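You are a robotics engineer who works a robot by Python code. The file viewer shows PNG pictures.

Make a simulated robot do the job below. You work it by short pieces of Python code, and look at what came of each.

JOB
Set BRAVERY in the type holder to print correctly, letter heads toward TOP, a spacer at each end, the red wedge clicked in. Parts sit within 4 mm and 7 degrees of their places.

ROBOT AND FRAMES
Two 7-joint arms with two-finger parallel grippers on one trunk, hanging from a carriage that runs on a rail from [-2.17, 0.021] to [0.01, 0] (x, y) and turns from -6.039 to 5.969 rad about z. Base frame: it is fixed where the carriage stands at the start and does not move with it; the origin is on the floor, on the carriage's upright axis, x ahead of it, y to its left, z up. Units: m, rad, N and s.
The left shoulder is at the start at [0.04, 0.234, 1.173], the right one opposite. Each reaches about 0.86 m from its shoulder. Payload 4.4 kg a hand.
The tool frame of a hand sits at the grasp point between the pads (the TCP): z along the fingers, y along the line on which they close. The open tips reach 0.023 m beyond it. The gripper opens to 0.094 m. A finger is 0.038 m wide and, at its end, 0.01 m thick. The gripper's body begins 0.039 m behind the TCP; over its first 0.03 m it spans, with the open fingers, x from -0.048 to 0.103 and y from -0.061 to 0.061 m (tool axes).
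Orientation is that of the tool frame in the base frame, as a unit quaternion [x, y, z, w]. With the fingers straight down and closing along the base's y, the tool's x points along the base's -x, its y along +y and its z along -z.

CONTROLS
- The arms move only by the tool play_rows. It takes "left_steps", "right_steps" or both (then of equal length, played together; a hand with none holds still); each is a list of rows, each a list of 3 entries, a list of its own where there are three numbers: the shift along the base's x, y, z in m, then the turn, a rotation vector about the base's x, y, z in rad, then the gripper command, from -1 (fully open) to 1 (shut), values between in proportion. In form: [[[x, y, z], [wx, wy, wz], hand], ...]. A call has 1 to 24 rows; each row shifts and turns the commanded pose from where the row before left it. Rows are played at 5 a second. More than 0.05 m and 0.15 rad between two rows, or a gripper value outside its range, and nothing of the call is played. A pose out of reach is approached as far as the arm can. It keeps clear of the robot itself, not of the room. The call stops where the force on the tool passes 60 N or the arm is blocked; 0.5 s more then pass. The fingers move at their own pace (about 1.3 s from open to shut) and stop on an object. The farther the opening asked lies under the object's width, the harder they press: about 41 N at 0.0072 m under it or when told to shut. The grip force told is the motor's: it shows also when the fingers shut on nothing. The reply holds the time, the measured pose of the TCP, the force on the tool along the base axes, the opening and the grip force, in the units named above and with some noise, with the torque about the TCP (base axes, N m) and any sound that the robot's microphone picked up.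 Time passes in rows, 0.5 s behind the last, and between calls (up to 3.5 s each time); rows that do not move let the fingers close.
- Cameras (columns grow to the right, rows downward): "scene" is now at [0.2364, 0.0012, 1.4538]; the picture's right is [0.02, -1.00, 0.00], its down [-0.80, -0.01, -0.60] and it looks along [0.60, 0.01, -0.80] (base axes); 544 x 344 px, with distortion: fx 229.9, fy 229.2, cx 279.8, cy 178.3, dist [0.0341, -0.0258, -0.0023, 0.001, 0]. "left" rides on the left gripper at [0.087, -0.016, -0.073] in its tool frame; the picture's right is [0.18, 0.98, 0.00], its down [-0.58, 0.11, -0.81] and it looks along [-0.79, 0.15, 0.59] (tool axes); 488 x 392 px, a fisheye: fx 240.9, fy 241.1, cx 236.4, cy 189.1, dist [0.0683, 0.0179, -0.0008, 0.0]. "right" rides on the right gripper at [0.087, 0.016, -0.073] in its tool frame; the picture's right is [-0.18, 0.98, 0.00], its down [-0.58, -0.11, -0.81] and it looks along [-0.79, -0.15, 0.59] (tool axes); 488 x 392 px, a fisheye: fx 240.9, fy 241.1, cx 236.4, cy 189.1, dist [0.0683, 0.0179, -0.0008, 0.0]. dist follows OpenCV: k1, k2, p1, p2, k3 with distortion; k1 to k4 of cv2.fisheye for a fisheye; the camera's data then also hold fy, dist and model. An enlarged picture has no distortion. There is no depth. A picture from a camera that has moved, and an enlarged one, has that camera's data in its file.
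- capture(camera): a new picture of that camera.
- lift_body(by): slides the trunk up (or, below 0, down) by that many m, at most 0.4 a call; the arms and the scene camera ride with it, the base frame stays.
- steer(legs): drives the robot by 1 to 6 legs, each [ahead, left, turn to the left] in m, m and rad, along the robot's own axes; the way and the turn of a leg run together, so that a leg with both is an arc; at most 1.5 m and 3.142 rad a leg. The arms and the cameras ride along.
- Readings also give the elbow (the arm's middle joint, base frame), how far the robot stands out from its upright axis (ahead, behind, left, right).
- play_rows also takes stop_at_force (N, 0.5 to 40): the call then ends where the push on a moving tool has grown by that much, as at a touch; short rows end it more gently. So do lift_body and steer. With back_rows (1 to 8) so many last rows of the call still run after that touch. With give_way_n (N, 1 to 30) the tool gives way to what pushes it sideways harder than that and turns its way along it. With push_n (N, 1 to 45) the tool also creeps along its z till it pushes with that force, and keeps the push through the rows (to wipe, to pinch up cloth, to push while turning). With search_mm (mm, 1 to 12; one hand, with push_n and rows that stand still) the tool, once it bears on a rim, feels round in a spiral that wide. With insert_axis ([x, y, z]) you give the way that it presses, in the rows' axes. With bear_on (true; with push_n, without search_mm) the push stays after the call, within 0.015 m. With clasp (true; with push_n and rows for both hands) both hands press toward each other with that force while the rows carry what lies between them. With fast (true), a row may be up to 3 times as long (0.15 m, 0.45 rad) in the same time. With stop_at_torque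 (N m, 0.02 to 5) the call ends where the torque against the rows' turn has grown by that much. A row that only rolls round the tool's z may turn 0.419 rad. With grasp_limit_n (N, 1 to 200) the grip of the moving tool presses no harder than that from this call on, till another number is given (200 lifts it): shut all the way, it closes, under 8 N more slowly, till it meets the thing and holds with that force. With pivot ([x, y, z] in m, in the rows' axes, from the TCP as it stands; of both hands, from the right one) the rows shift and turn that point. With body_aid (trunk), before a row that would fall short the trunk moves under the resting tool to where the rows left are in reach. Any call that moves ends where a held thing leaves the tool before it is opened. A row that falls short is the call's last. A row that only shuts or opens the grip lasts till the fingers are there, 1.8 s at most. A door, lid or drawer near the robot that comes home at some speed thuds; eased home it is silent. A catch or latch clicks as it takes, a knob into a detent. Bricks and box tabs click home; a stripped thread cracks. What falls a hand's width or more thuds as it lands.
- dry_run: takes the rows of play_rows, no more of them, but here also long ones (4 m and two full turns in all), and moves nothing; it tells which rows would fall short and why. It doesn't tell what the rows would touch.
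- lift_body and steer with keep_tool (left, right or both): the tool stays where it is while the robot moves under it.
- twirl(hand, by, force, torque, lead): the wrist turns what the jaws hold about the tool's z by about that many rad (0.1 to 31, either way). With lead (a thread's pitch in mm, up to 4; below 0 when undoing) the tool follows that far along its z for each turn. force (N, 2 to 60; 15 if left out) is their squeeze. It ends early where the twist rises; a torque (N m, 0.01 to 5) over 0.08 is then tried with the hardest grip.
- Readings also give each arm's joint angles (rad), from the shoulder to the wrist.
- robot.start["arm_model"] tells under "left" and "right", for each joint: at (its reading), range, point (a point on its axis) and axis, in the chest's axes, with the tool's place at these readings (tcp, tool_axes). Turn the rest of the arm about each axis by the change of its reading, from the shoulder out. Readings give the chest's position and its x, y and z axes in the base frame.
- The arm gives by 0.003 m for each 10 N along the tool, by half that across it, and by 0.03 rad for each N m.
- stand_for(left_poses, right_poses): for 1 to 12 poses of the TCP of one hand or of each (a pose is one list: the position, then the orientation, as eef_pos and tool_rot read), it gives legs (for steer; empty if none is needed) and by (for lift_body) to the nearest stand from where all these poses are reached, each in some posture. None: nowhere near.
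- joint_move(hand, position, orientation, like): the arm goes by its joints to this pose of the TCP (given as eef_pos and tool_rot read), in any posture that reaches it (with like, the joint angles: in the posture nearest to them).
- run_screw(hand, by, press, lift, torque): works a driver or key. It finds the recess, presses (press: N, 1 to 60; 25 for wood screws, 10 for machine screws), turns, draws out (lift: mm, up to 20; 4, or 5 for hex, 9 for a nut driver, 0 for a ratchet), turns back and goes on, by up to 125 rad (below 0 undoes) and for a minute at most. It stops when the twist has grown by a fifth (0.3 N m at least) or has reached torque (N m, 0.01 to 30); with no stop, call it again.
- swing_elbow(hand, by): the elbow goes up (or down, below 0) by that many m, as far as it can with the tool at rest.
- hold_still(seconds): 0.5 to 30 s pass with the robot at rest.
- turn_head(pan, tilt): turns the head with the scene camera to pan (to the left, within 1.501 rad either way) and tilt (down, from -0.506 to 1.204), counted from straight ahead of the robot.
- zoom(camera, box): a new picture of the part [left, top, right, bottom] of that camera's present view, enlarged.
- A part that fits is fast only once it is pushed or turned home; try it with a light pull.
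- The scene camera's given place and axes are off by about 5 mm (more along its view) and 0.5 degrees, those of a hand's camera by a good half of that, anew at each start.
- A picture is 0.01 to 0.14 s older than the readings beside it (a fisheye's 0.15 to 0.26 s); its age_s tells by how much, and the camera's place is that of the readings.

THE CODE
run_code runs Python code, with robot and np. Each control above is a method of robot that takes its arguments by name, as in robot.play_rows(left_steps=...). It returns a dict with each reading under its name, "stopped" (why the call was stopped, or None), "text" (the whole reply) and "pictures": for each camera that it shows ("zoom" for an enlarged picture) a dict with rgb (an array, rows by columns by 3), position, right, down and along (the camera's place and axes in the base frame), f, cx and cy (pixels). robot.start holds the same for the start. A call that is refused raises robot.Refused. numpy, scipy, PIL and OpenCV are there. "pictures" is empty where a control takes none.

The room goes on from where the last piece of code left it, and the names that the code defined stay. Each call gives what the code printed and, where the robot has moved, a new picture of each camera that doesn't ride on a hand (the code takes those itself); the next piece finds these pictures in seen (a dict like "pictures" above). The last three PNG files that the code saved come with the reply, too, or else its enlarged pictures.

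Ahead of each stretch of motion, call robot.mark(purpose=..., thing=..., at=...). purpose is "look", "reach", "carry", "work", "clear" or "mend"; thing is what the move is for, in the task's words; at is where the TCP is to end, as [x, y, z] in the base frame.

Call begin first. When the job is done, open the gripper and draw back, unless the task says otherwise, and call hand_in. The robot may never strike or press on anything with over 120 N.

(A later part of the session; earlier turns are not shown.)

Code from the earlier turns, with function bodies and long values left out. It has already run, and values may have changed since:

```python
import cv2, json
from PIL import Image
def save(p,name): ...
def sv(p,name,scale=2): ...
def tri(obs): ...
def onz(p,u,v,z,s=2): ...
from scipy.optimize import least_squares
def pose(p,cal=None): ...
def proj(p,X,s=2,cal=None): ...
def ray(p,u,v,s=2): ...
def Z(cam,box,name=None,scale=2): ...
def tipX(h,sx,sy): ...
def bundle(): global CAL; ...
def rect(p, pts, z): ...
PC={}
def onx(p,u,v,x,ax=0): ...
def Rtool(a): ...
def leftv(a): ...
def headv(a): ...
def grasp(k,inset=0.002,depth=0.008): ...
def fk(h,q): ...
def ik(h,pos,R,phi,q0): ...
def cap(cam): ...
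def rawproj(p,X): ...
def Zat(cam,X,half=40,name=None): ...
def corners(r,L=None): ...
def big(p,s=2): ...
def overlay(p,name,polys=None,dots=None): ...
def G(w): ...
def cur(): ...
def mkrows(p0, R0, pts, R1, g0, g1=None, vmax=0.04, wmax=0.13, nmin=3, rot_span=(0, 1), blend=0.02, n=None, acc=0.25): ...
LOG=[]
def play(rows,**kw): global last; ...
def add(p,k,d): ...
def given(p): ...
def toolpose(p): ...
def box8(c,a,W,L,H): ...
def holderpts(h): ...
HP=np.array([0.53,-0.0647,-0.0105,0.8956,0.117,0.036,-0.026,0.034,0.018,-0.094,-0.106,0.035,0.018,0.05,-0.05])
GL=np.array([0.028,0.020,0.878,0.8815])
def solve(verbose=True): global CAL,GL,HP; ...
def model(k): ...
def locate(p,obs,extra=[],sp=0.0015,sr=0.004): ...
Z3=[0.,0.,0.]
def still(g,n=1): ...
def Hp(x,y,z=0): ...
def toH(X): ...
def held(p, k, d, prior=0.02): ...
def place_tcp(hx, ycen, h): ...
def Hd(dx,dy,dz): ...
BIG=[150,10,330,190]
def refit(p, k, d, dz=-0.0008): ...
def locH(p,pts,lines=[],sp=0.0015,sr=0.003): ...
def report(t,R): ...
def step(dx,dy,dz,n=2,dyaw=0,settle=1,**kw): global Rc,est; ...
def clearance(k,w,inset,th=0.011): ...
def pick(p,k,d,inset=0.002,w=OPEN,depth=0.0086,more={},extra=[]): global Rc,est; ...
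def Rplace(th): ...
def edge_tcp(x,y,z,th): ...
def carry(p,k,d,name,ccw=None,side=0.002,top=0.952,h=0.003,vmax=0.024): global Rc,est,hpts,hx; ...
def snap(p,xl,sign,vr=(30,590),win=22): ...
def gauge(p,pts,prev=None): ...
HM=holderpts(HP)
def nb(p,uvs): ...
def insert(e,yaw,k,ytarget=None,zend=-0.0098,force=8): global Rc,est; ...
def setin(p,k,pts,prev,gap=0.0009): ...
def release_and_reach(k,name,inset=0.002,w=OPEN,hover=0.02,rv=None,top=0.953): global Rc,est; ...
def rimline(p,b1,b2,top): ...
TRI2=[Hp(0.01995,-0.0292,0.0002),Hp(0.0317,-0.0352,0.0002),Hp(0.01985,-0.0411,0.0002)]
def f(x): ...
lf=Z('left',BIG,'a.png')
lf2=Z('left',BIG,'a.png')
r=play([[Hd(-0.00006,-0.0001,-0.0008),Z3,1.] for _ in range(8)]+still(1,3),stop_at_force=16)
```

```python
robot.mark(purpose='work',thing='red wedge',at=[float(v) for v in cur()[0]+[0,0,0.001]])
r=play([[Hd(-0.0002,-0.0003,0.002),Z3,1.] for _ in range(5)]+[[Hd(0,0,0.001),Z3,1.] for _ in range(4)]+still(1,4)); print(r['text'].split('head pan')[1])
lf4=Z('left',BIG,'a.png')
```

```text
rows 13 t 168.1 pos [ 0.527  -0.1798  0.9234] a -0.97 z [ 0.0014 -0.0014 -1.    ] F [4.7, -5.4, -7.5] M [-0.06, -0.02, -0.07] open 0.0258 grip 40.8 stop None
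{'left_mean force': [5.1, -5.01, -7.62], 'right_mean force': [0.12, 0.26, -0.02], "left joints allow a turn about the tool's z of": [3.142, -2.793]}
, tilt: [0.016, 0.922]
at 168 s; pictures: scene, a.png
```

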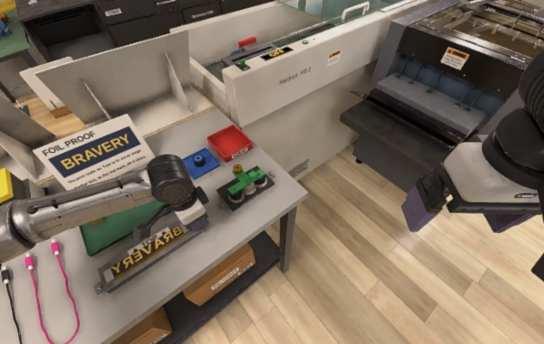

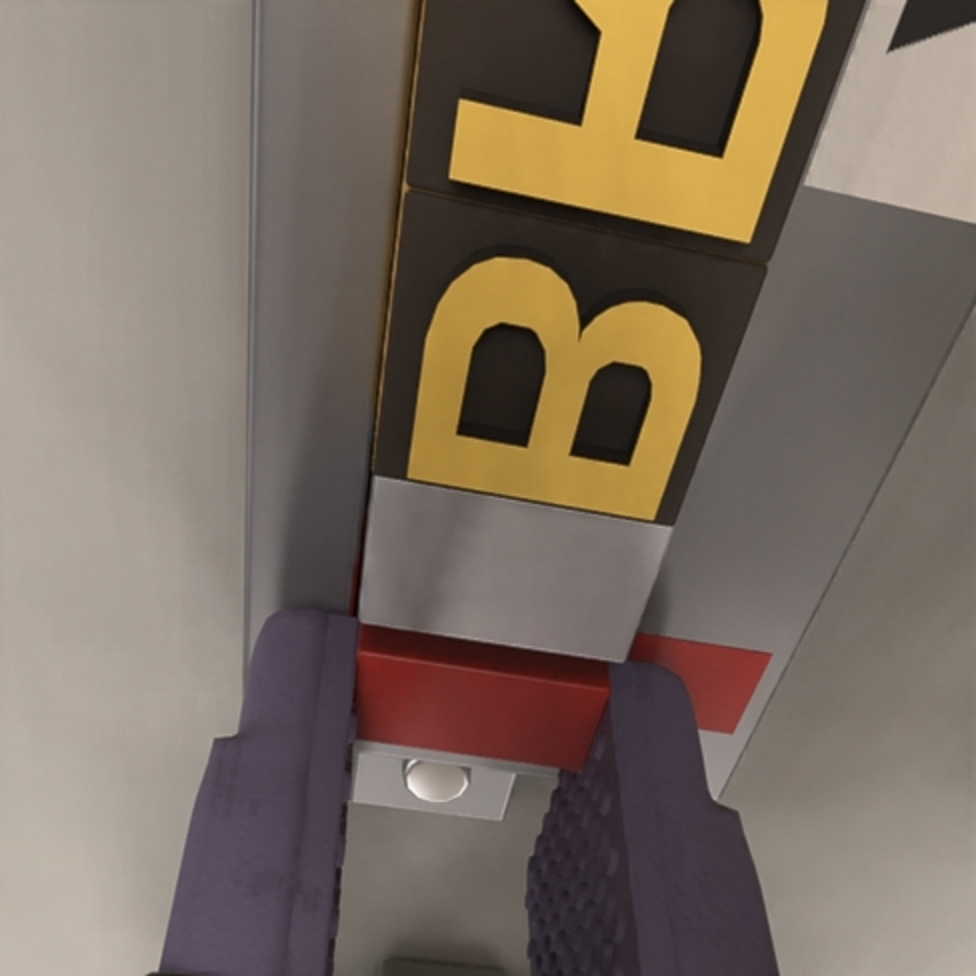

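```python
p0,R0=cur()
robot.mark(purpose='clear',thing='red wedge',at=[float(v) for v in p0+[0,0,0.11]])
play([[Hd(0.0004,-0.0003,-0.0014),Z3,1.] for _ in range(2)]+still(G(0.05),1))
rows=mkrows(p0,R0,[p0+[0,0,0.11]],R0,G(0.05),vmax=0.025,acc=0.4)+still(G(0.05),4)
r=play(rows)
GL[0]=0.0276
PC['W'].update(c=Hp(0,-0.0995,0.010),a=HP[2])
f1=Z('left',[150,0,330,180],'a.png')
f2=Zat('scene',Hp(0,-0.055,0.005),36,'b.png')
f3=Zat('scene',Hp(0,0.055,0.005),40,'c.png')
```

```text
rows 3 t 169.4 pos [ 0.5277 -0.1788  0.9236] a -0.97 z [ 0.0028 -0.0029 -1.    ] F [0.2, 0.8, -0.2] M [0.0, 0.0, 0.01] open 0.0497 grip 0.1 stop None
{"left joints allow a turn about the tool's z of": [3.142, -2.793], 'heard': 'pop'}
rows 12 t 171.9 pos [ 0.5272 -0.1791  1.0335] a -0.97 z [ 0.0014 -0.0043 -1.    ] F [-0.5, 0.7, 0.3] M [0.0, -0.01, 0.03] open 0.0497 grip 0.2 stop None
{'left_mean force': [-0.05, -0.08, -0.21], 'right_mean force': [0.19, -0.05, 0.22], "left joints allow a turn about the tool's z of": [3.142, -2.793]}
at 172 s; pictures: scene, a.png, b.png, c.png
```

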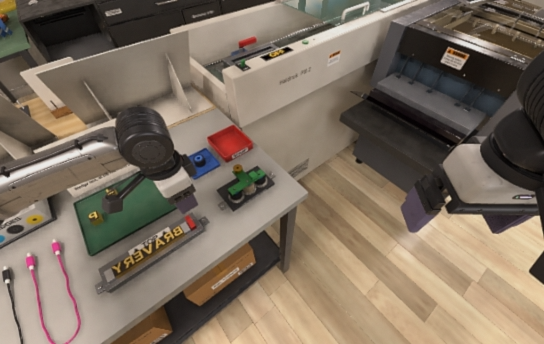

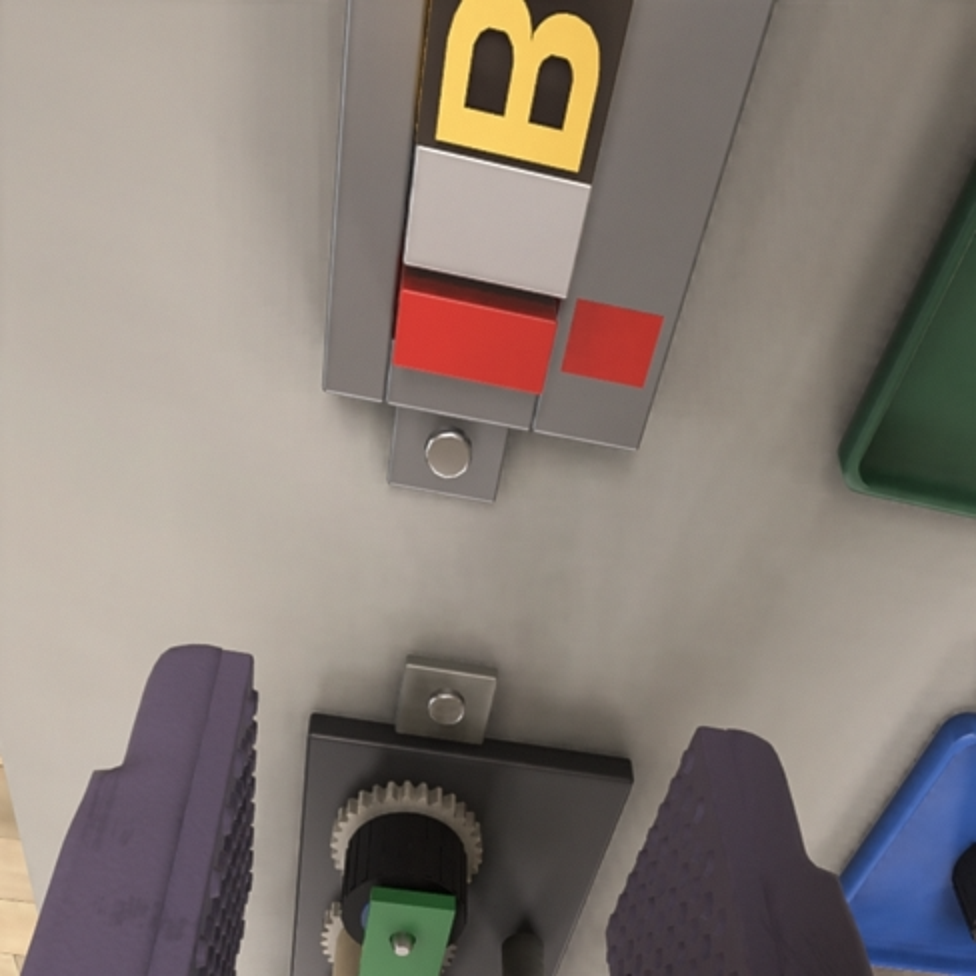

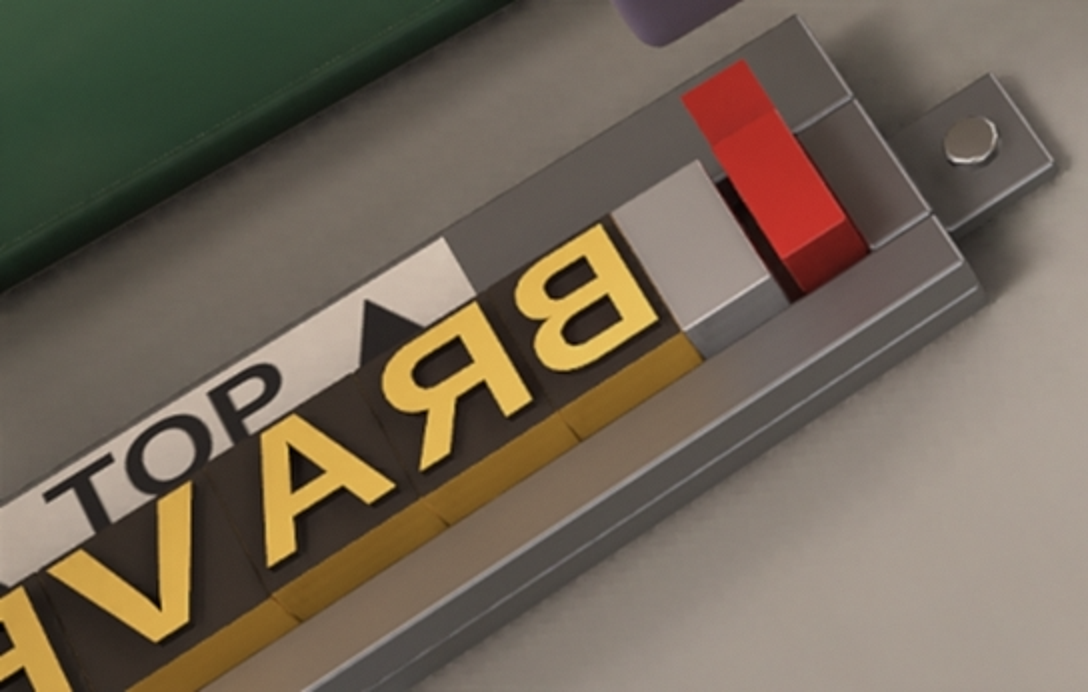

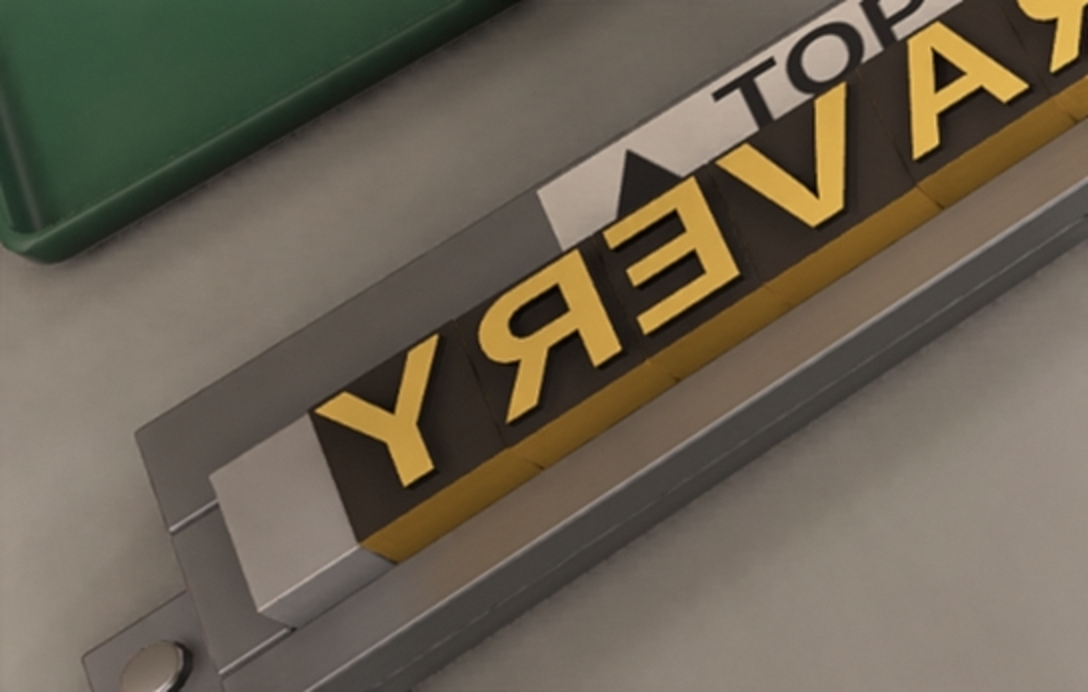

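```python
def locS(p,pts):
    X=np.array([a for a,_ in pts]);U=np.array([b for _,b in pts])
    def f(x):
        p['fix']=x; return np.concatenate([(proj(p,X)-U).ravel()/1.0,x[:3]/0.001,x[3:]/0.002])
    s=least_squares(f,np.zeros(6),x_scale=0.001); f(s.x); print('fix',s.x,np.abs(proj(p,X)-U).max())
locS(f2,[(HM[0],(797,14)),(HM[3],(963,260)),(HM[4],(681,97)),(HM[5],(744,59)),(HM[9],(443,237))])
locS(f3,[(HM[1],(134,432)),(HM[8],(537,191)),(Hp(0.01425,0.1168),(171,533)),(Hp(-0.01425,0.1168),(220,674))])
locS(f1,[(HM[0],(637,450)),(HM[3],(323,390)),(HM[4],(663,316)),(HM[5],(644,388)),(HM[6],(561,373)),(HM[7],(577,299))])
print('S2 near right',toH(tri([(f2,770,277),(f1,402,263)])[0])*1e3,'far right',toH(tri([(f2,697,159),(f1,566,299)])[0])*1e3)
print('W near left',toH(tri([(f2,782,259),(f1,402,287)])[0])*1e3,'near right',toH(tri([(f2,848,215),(f1,392,364)])[0])*1e3,'far right',toH(tri([(f2,774,108),(f1,539,394)])[0])*1e3)
for n,p,uv in [('S1 left',f3,(260,612)),('S1|Y',f3,(361,543)),('Y|R',f3,(511,448)),('R|E',f3,(649,358)),('E|V',f3,(767,284)),('V|A',f3,(917,186)),('V|A',f2,(273,597)),('A|R',f2,(426,498)),('R|B',f2,(561,413)),('B|S2',f2,(683,333)),('S2 right',f2,(770,277)),('W left',f2,(782,259)),('W right',f2,(848,215))]:
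    print(n,toH(onz(p,*uv,HP[3]+0.0100))*1e3)
```

```text
fix [ 0.0002  0.0002 -0.0005 -0.0002 -0.      0.0001] 1.2633152936791703
fix [-0.      0.0002 -0.0001  0.0005  0.0003 -0.0011] 0.923667598487782
fix [-0.0007  0.0004  0.      0.0004  0.0003 -0.0016] 2.121548820318253
S2 near right [-14.1596 -90.3316  10.4728] far right [ 13.7913 -90.5533  10.3357]
W near left [-13.6464 -93.2698  12.242 ] near right [ -13.6778 -105.3268   12.4211] far right [  12.5833 -105.0534   12.8033]
S1 left [-14.4533 105.0859  10.    ]
S1|Y [-13.8102  89.205   10.    ]
Y|R [-14.0606  65.2525  10.    ]
R|E [-13.8622  42.2883  10.    ]
E|V [-14.1914  22.1981  10.    ]
V|A [-13.9407  -4.4711  10.    ]
V|A [-14.1037  -4.7481  10.    ]
A|R [-13.9819 -30.027   10.    ]
R|B [-14.2507 -52.9306  10.    ]
B|S2 [-13.9793 -74.5098  10.    ]
S2 right [-13.9546 -90.2133  10.    ]
W left [-12.2431 -93.2594  10.    ]
W right [ -11.9551 -105.5951   10.    ]
at 172 s; pictures: none, as the robot has not moved
```

```python
GL[0]=0.0269
PC['W'].update(c=Hp(-0.0003,-0.0993,0.0124),a=HP[2],W=0.0119)
est=cur()[0]; Rc=Rtool(HP[2]-0.002)
g=grasp('W',0.001,0.007); tgt=g+[0,0,0.018]
robot.mark(purpose='mend',thing='red wedge',at=[float(v) for v in g])
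play(mkrows(est,Rc,[tgt],Rtool(HP[2]),G(0.042),vmax=0.022,acc=0.4)+still(G(0.042),4)); est=tgt; Rc=Rtool(HP[2]); print(tgt)
la=Z('left',BIG); overlay(la,'a.png',[],np.concatenate([model('W')[:4],HM]))
```

```text
rows 11 t 174.2 pos [ 0.5261 -0.1781  0.9435] a -0.97 z [ 0.0014 -0.0043 -1.    ] F [0.1, 0.6, -0.2] M [0.0, 0.0, 0.01] open 0.0416 grip 0.0 stop None
{'left_mean force': [-0.08, 0.05, -0.05], 'right_mean force': [-0.04, 0.06, -0.2], "left joints allow a turn about the tool's z of": [3.142, -2.793]}
[ 0.527  -0.1787  0.9432]
at 174 s; pictures: scene, a.png
```

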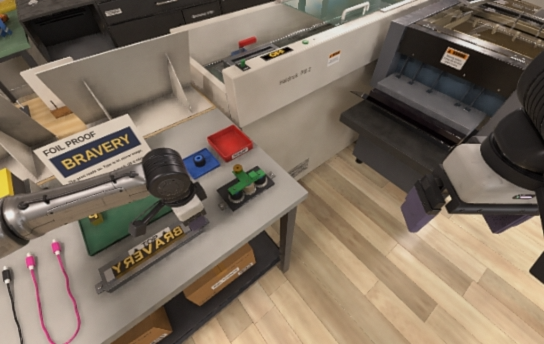

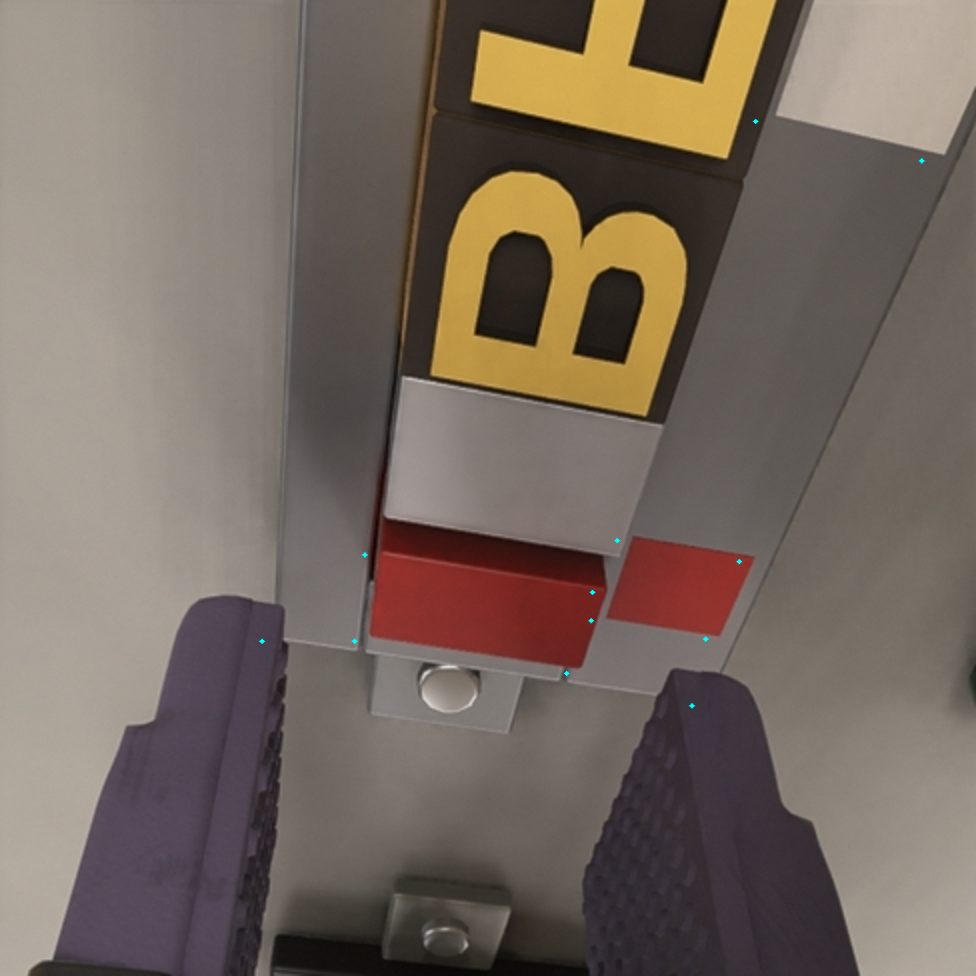

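```python
t,R=locate(la,{'W':{0:(607,588),1:(581,668),2:(370,636),3:(382,552)},'H':{9:(944,154),10:(777,115),4:(754,557),5:(720,636),6:(607,617),7:(634,536)}})
dl=g-t; print(dl)
assert np.linalg.norm(dl[:2])<0.004
rows=mkrows(est,Rc,[est+dl*[1,1,0.35],est+dl],Rc,G(0.042),vmax=0.007,blend=0.004)+still(G(0.042),4)
play(rows); est=est+dl
lb=Z('left',BIG,'a.png')
```

```text
fix [-0.0016 -0.0005  0.0001 -0.0016  0.0019 -0.0005] res 1.9 TCP [ 0.5252 -0.1776  0.9446] a -1.00 z [ 0.0017 -0.002  -1.    ]
[ 0.0018 -0.0011 -0.0194]
rows 8 t 175.9 pos [ 0.5276 -0.1803  0.9229] a -0.97 z [ 0.0014 -0.0043 -1.    ] F [0.3, -0.1, 0.6] M [0.03, 0.01, 0.03] open 0.0416 grip 0.1 stop None
{'left_mean force': [-0.12, -0.13, -0.14], 'right_mean force': [0.03, 0.27, -0.04], "left joints allow a turn about the tool's z of": [3.142, -2.793]}
at 176 s; pictures: scene, a.png
```

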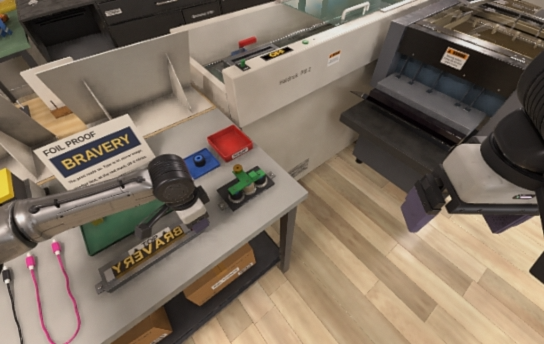

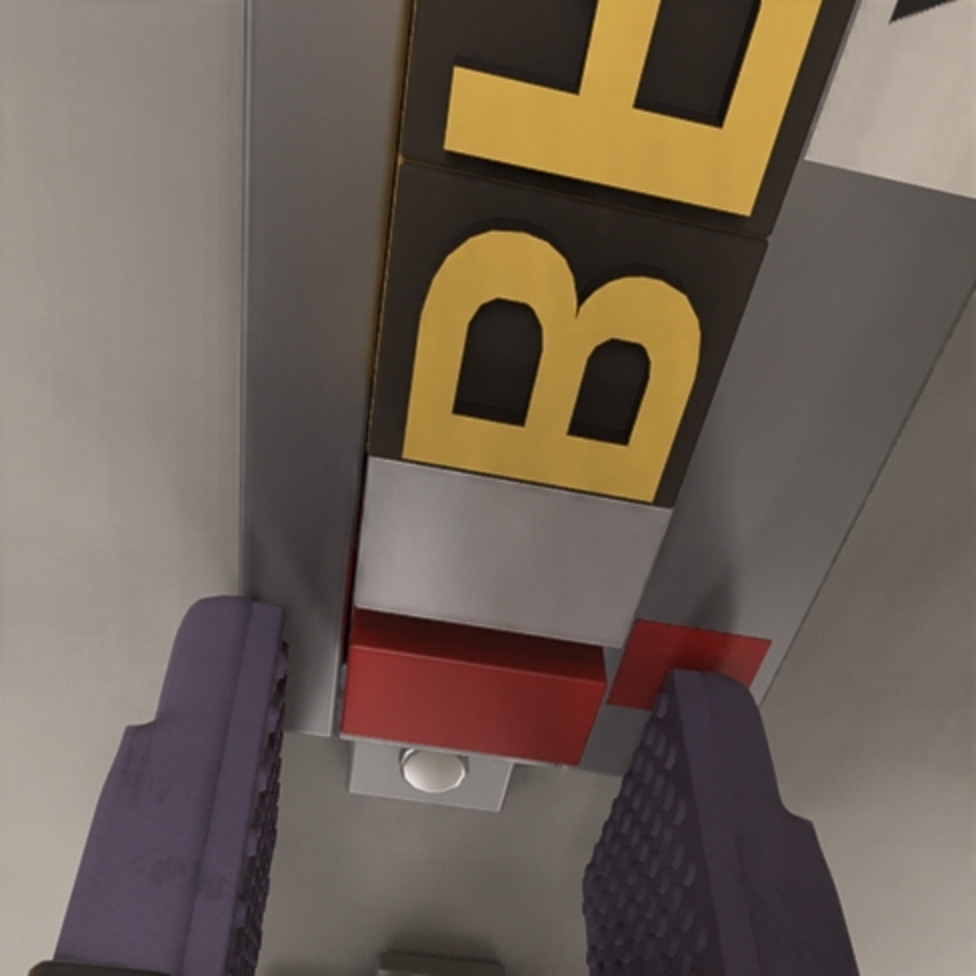

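```python
t,R=locate(lb,{'W':{0:(607,682),1:(578,766),2:(340,733),3:(351,643)},'H':{10:(807,160),4:(772,640),6:(607,705),7:(635,619)}})
dl=g+[0,0,0.0003]-t; print(dl); dl[:2]*=[0.5,0.3]
assert abs(dl).max()<0.003
play([[[float(v) for v in dl],Z3,G(0.042)]]+still(G(0.042),1)+still(1,1),grasp_limit_n=40)
lg=Z('left',BIG,'a.png')
r=play([[[0.,0.,d],Z3,1.] for d in (0.001,0.002,0.003,0.003,0.002,0.001)]+still(1,4),stop_at_force=6)
lc=Z('left',BIG,'b.png')
```

```text
fix [-0.0014  0.0007  0.0001  0.0003  0.0018  0.001 ] res 3.0 TCP [ 0.5276 -0.1799  0.924 ] a -0.87 z [ 0.0019 -0.0018 -1.    ]
[-0.0006  0.0013  0.0015]
rows 3 t 177.6 pos [ 0.5281 -0.1796  0.9239] a -0.97 z [ 0.0014 -0.0043 -1.    ] F [-0.4, -0.4, -0.6] M [0.03, -0.02, -0.01] open 0.0254 grip 41.5 stop None
{'left_mean force': [-0.09, -0.05, -0.08], 'right_mean force': [-0.17, 0.05, 0.27], "left joints allow a turn about the tool's z of": [3.142, -2.793]}
rows 10 t 179.8 pos [ 0.5284 -0.1793  0.9358] a -0.97 z [ 0.0014 -0.0043 -1.    ] F [-0.2, 0.1, 0.1] M [0.03, -0.02, 0.02] open 0.0254 grip 41.8 stop None
{'left_mean force': [-0.41, -0.01, 0.0], 'right_mean force': [0.04, -0.19, 0.44], "left joints allow a turn about the tool's z of": [3.142, -2.793]}
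at 180 s; pictures: scene, a.png, b.png
```

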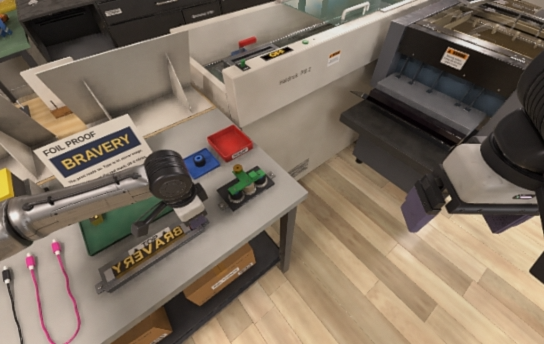

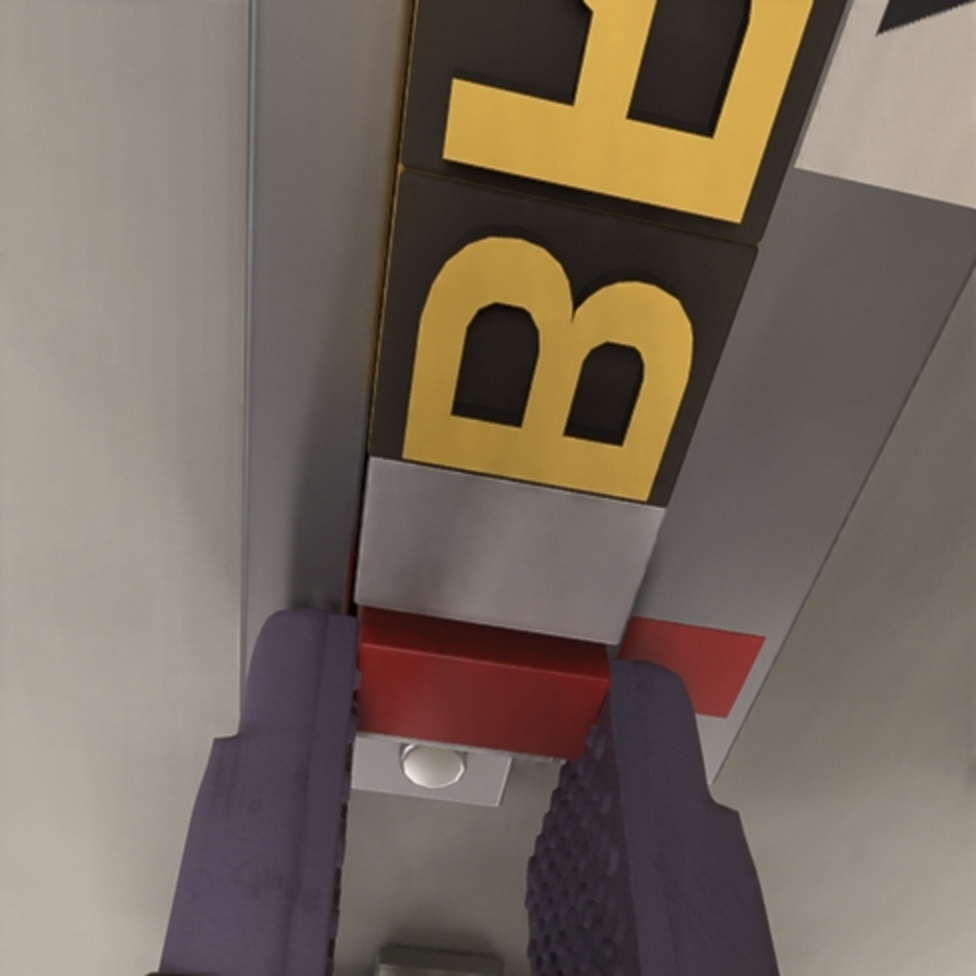

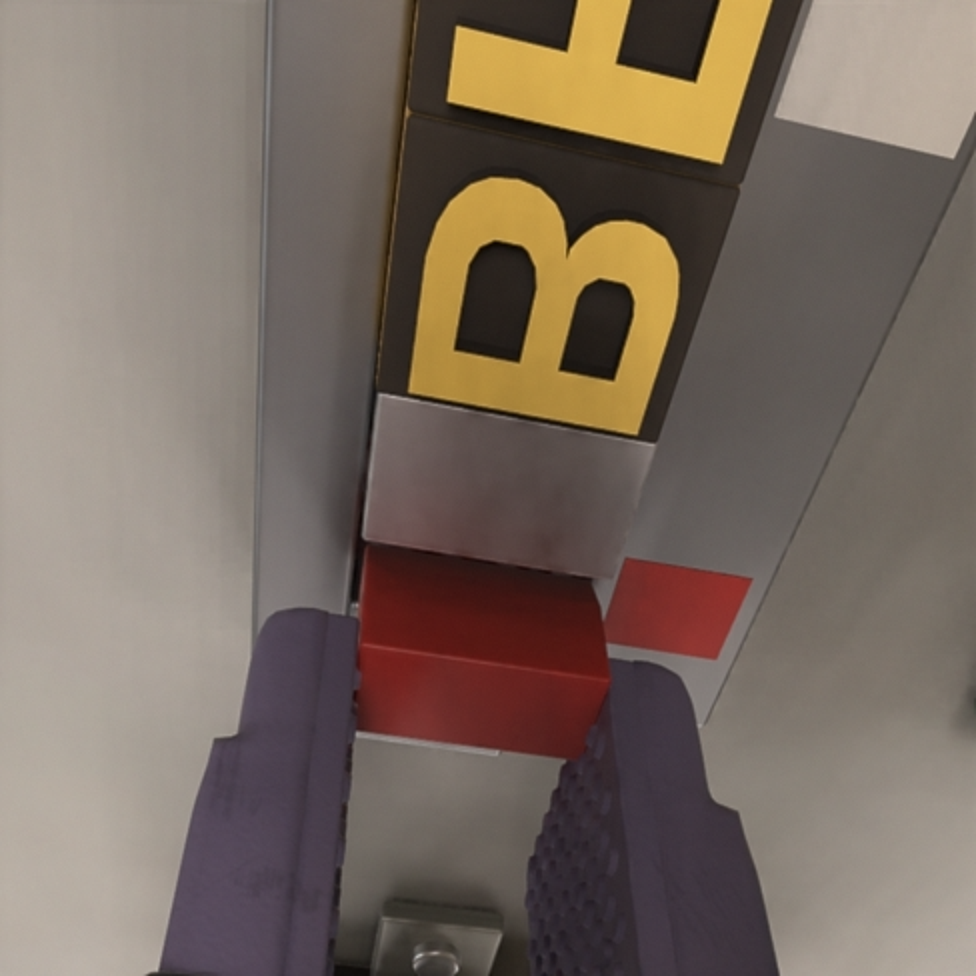

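```python
hx,hpts=held(lc,'W',{0:(609,680),1:(578,760),3:(362,643),2:(354,731)},0.003)
t0,R0=locH(lg,[(HM[10],(796,166)),(HM[4],(766,637)),(HM[5],(726,718)),(HM[7],(630,617))],[(-0.0261,snap(lg,-0.0261,-1))]); b0,_=report(t0,R0)
t,R=locH(lc,[(HM[9],(954,159)),(HM[10],(775,116)),(HM[4],(752,578)),(HM[5],(717,659)),(HM[7],(624,558)),(HM[0],(704,729))],[(-0.0261,snap(lc,-0.0261,-1))]); b,yaw=report(t,R)
dx=float(np.clip(-b[0]+0.0001,-0.0006,0.0006)); dy=float(np.clip(b0[1]+0.0003-b[1],-0.001,0.001)); print(dx,dy)
rows=[[Hd(dx,dy,-0.0015),Z3,1.]]+[[Hd(0,0,-0.0012),Z3,1.] for _ in range(4)]+[[Hd(0,0,-0.0015),Z3,1.] for _ in range(4)]+still(1,3)
r=play(rows,stop_at_force=6)
lf=Z('left',BIG,'a.png')
```

```text
held W [ 0.0119  0.0007  0.0196  0.0018 -0.0004 -0.0025] res 2.1
fix [-0.0005 -0.0003  0.0004 -0.0002 -0.0001  0.0009] TCP [ 0.5277 -0.179   0.9256] z [ 0.0023 -0.0032 -1.    ] 
res [[0.0, -0.0], [-1.0, 2.0], [0.0, -0.0], [1.0, -0.0]] [ 0.4  0.  -0.5]
foot centre [   1.21   -101.8808  -11.0084] yaw 0.04 x of corners [ 14.6562  14.6637 -12.2363 -12.2438] top centre [   1.1999 -101.8102    9.1885]
fix [-0.0014 -0.0001 -0.0017 -0.0016  0.0003 -0.0028] TCP [ 0.5276 -0.1793  0.9362] z [ 0.0035 -0.0048 -1.    ] 
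res [[-1.0, -2.0], [-0.0, -1.0], [0.0, 2.0], [-1.0, 1.0], [-0.0, 1.0], [-3.0, -1.0]] [-0.8 -0.4  0. ]
foot centre [   1.1525 -102.2815   -0.4095] yaw -0.14 x of corners [ 14.6175  14.5874 -12.3124 -12.2824] top centre [   1.1181 -102.1782   19.7873]
-0.0006 0.0007006466061178357
rows 12 t 182.4 pos [ 0.5276 -0.1781  0.9275] a -0.97 z [ 0.0014 -0.0043 -1.    ] F [0.2, -1.2, -1.1] M [-0.07, 0.0, -0.02] open 0.0254 grip 40.8 stop None
{'left_mean force': [0.71, -0.89, -0.02], 'right_mean force': [-0.13, -0.11, 0.26], "left joints allow a turn about the tool's z of": [3.142, -2.793]}
at 182 s; pictures: scene, a.png
```

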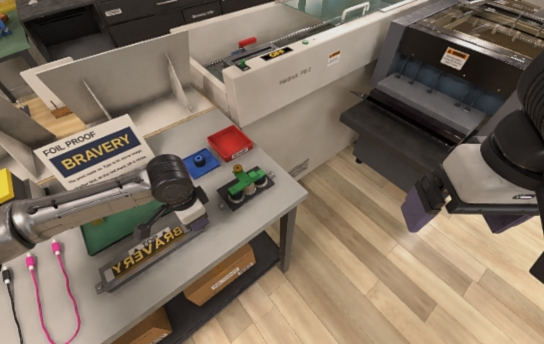

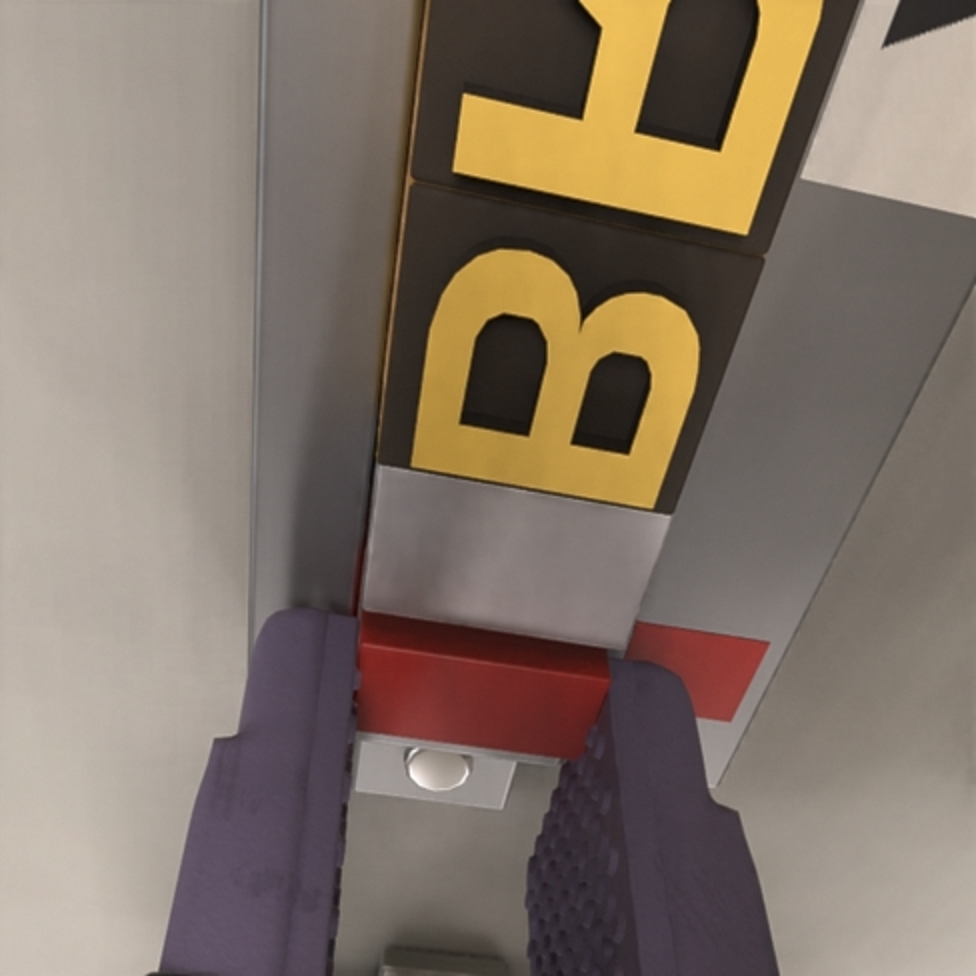

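```python
robot.mark(purpose='work',thing='red wedge',at=[0.5272,-0.1792,0.9232])
r=play([[Hd(0.0003,-0.0002,-0.001),Z3,1.]]+[[Hd(0,0,-0.0012),Z3,1.] for _ in range(10)]+still(1,3),stop_at_force=30)
lf3=Z('left',BIG,'a.png')
```

```text
rows 14 t 185.4 pos [ 0.5275 -0.1788  0.9229] a -0.81 z [ 0.0001  0.0085 -1.    ] F [-5.8, 1.7, 24.8] M [0.4, 0.14, 0.02] open 0.0254 grip 41.3 stop None
{'left_mean force': [-5.59, 2.36, 25.07], 'right_mean force': [-0.27, -0.03, 0.21], "left joints allow a turn about the tool's z of": [3.142, -2.793], 'heard': 'snap'}
at 185 s; pictures: scene, a.png
```

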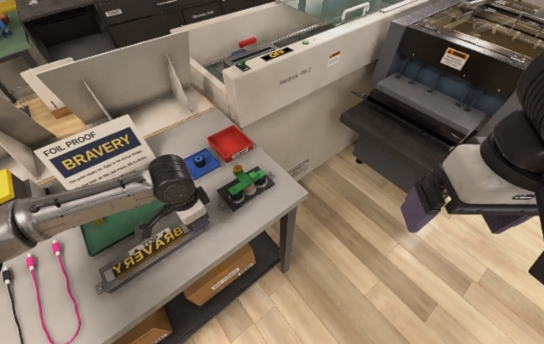

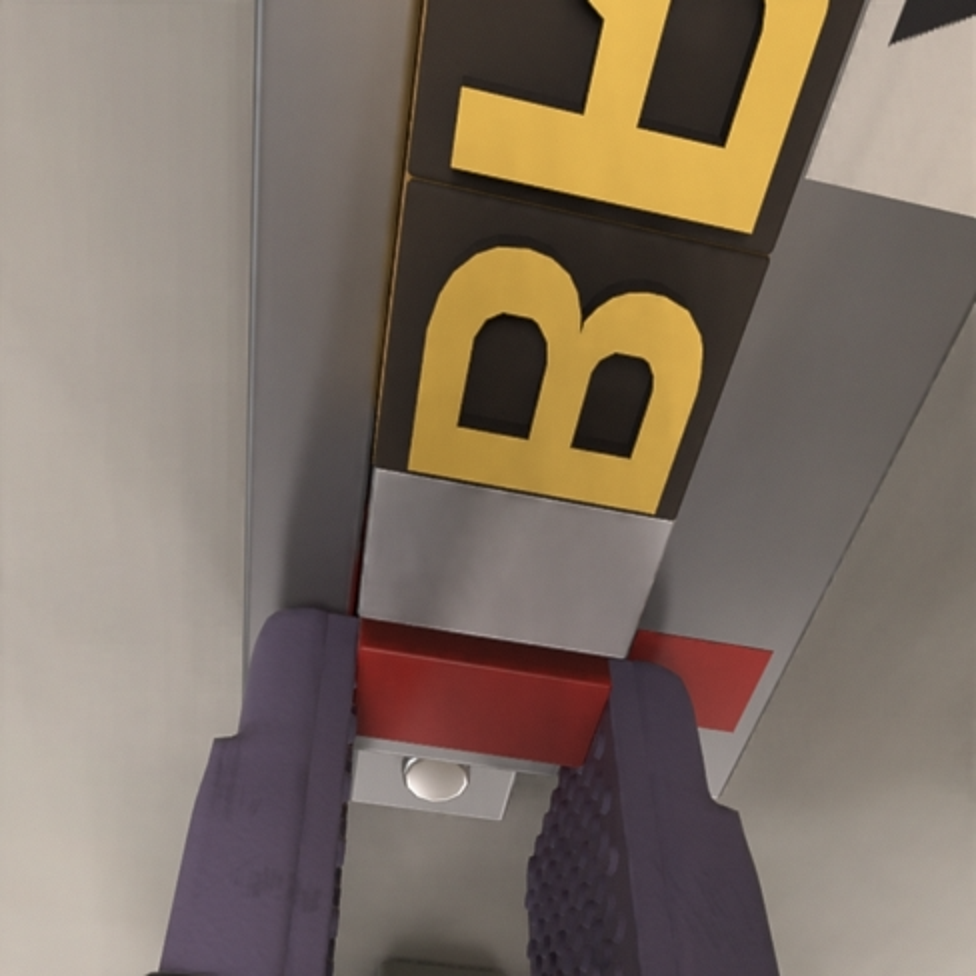

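```python
r=play([[Hd(0,0,0.002),Z3,1.] for _ in range(4)]+[[Hd(0,0,d),Z3,1.] for d in (0.0014,0.001,0.0006,0.0003)]+still(1,4))
lf4=Z('left',BIG,'a.png')
```

```text
rows 12 t 187.9 pos [ 0.5275 -0.1787  0.9229] a -0.81 z [ 0.0014  0.0042 -1.    ] F [0.7, -0.2, -0.3] M [0.05, 0.02, 0.0] open 0.0254 grip 40.8 stop None
{'left_mean force': [0.3, -0.38, -0.59], 'right_mean force': [0.09, 0.1, -0.11], "left joints allow a turn about the tool's z of": [3.142, -2.793]}
at 188 s; pictures: scene, a.png
```

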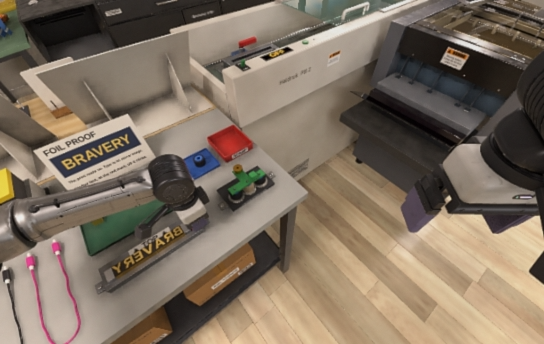

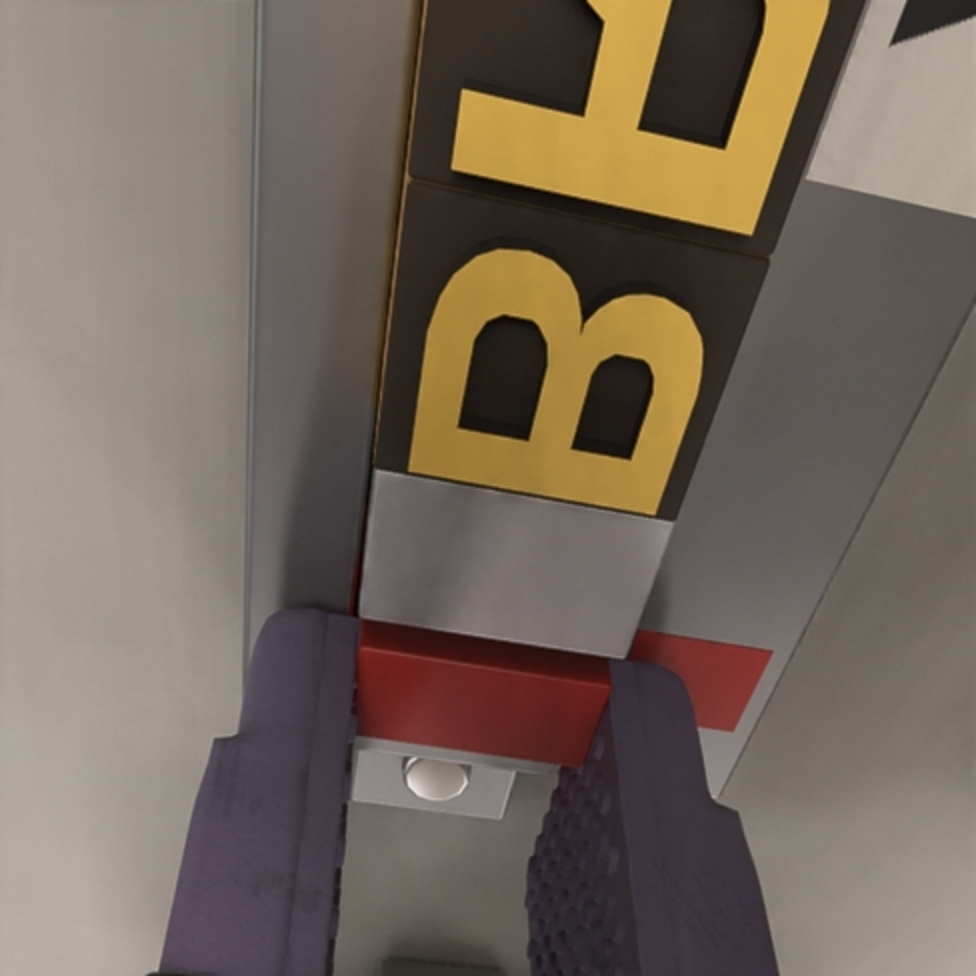

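```python
r=play([[Hd(0,0,0.0008),Z3,1.]]+still(1,4))
lf5=Z('left',BIG,'a.png')
```

```text
rows 5 t 189.0 pos [ 0.5275 -0.1787  0.9229] a -0.81 z [ 0.0014  0.0042 -1.    ] F [0.7, -0.5, -2.5] M [0.04, -0.02, 0.03] open 0.0254 grip 40.7 stop None
{'left_mean force': [0.76, -0.38, -3.17], 'right_mean force': [-0.16, -0.08, 0.02], "left joints allow a turn about the tool's z of": [3.142, -2.793]}
at 189 s; pictures: scene, a.png
```

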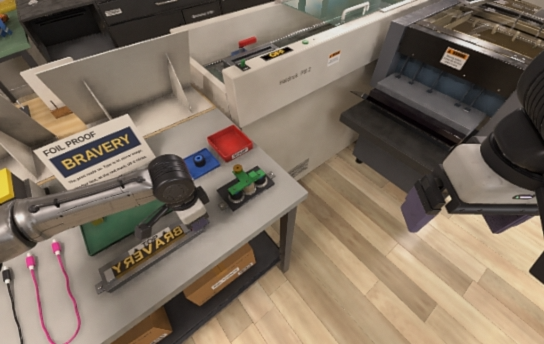

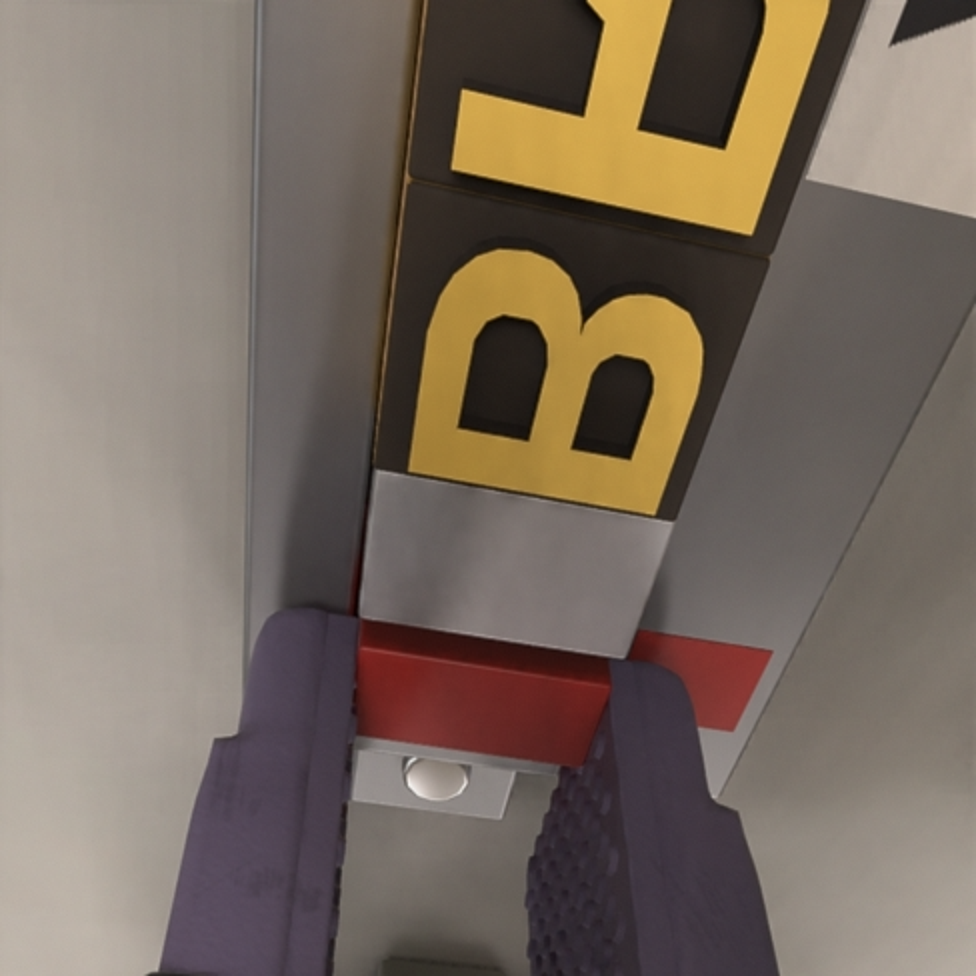

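```python
p0,R0=cur()
robot.mark(purpose='clear',thing='red wedge',at=[float(v) for v in p0+[0,0,0.14]])
r=play([[Hd(0,0,-0.0012),Z3,1.]]+still(1,2))
r=play(still(G(0.05),1))
lf6=Z('left',BIG,'a.png')
```

```text
rows 3 t 189.7 pos [ 0.5275 -0.1787  0.9229] a -0.81 z [-0.0014  0.0014 -1.    ] F [-1.4, -1.0, -0.6] M [0.12, 0.02, 0.05] open 0.0254 grip 41.1 stop None
{'left_mean force': [-1.12, -1.18, -0.72], 'right_mean force': [0.17, 0.01, 0.2], "left joints allow a turn about the tool's z of": [3.142, -2.793]}
rows 1 t 190.7 pos [ 0.5286 -0.178   0.9231] a -0.81 z [-0.0014  0.0014 -1.    ] F [-0.3, 0.9, -0.4] M [0.01, 0.0, 0.02] open 0.0496 grip 0.1 stop None
{'left_mean force': [-0.57, -0.7, -0.04], 'right_mean force': [-0.02, 0.0, 0.23], "left joints allow a turn about the tool's z of": [3.142, -2.793]}
at 191 s; pictures: scene, a.png
```

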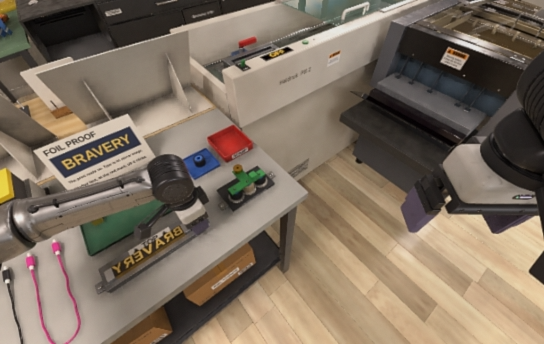

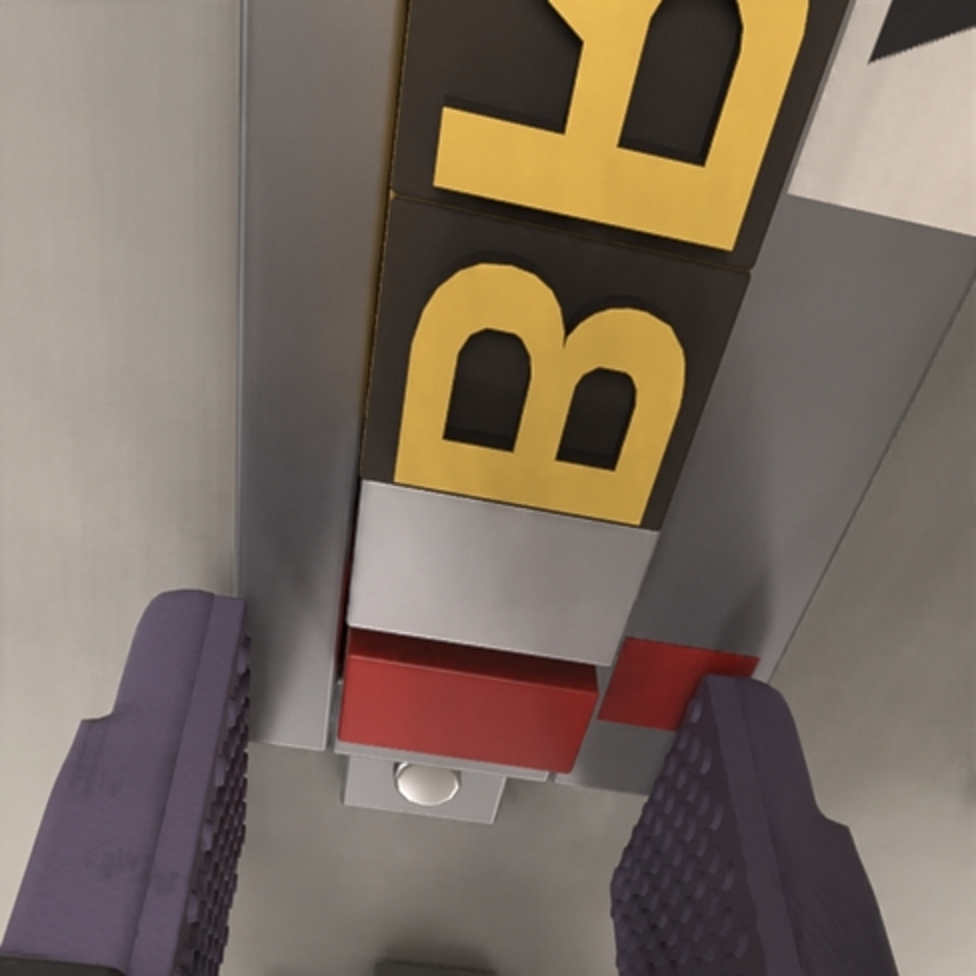

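```python
p0,R0=cur()
r=play(mkrows(p0,R0,[p0+[0,0,0.14]],R0,G(0.05),-1,vmax=0.03,acc=0.4,rot_span=(0.15,1))+still(-1,4))
f1=Z('left',[170,0,310,110],'a.png')
f2=Zat('scene',Hp(0,-0.055,0.005),36,'b.png')
f4=Zat('scene',Hp(0,0,0.005),66)
# top view of the holder, and its mirror image as it would print
ys=np.linspace(0.13,-0.13,1040); xs=np.linspace(0.045,-0.035,320)
GX=Hp(0,0,0.0115)+xs[:,None,None]*headv(HP[2])+ys[None,:,None]*leftv(HP[2])
uv=proj(f4,GX).astype(np.float32); top=cv2.remap(big(f4),uv[...,0],uv[...,1],cv2.INTER_CUBIC)
Image.fromarray(np.concatenate([top,top[:,::-1]])).save('c.png')
```

```text
rows 12 t 193.2 pos [ 0.529  -0.1788  1.0618] a -0.81 z [-0.0014  0.0043 -1.    ] F [-1.0, -0.3, 0.1] M [0.01, -0.02, 0.0] open 0.0939 grip 0.0 stop None
{'left_mean force': [-0.13, -0.14, 0.0], 'right_mean force': [-0.01, 0.16, -0.06], "left joints allow a turn about the tool's z of": [3.142, -2.793]}
at 193 s; pictures: scene, a.png, b.png, c.png
```

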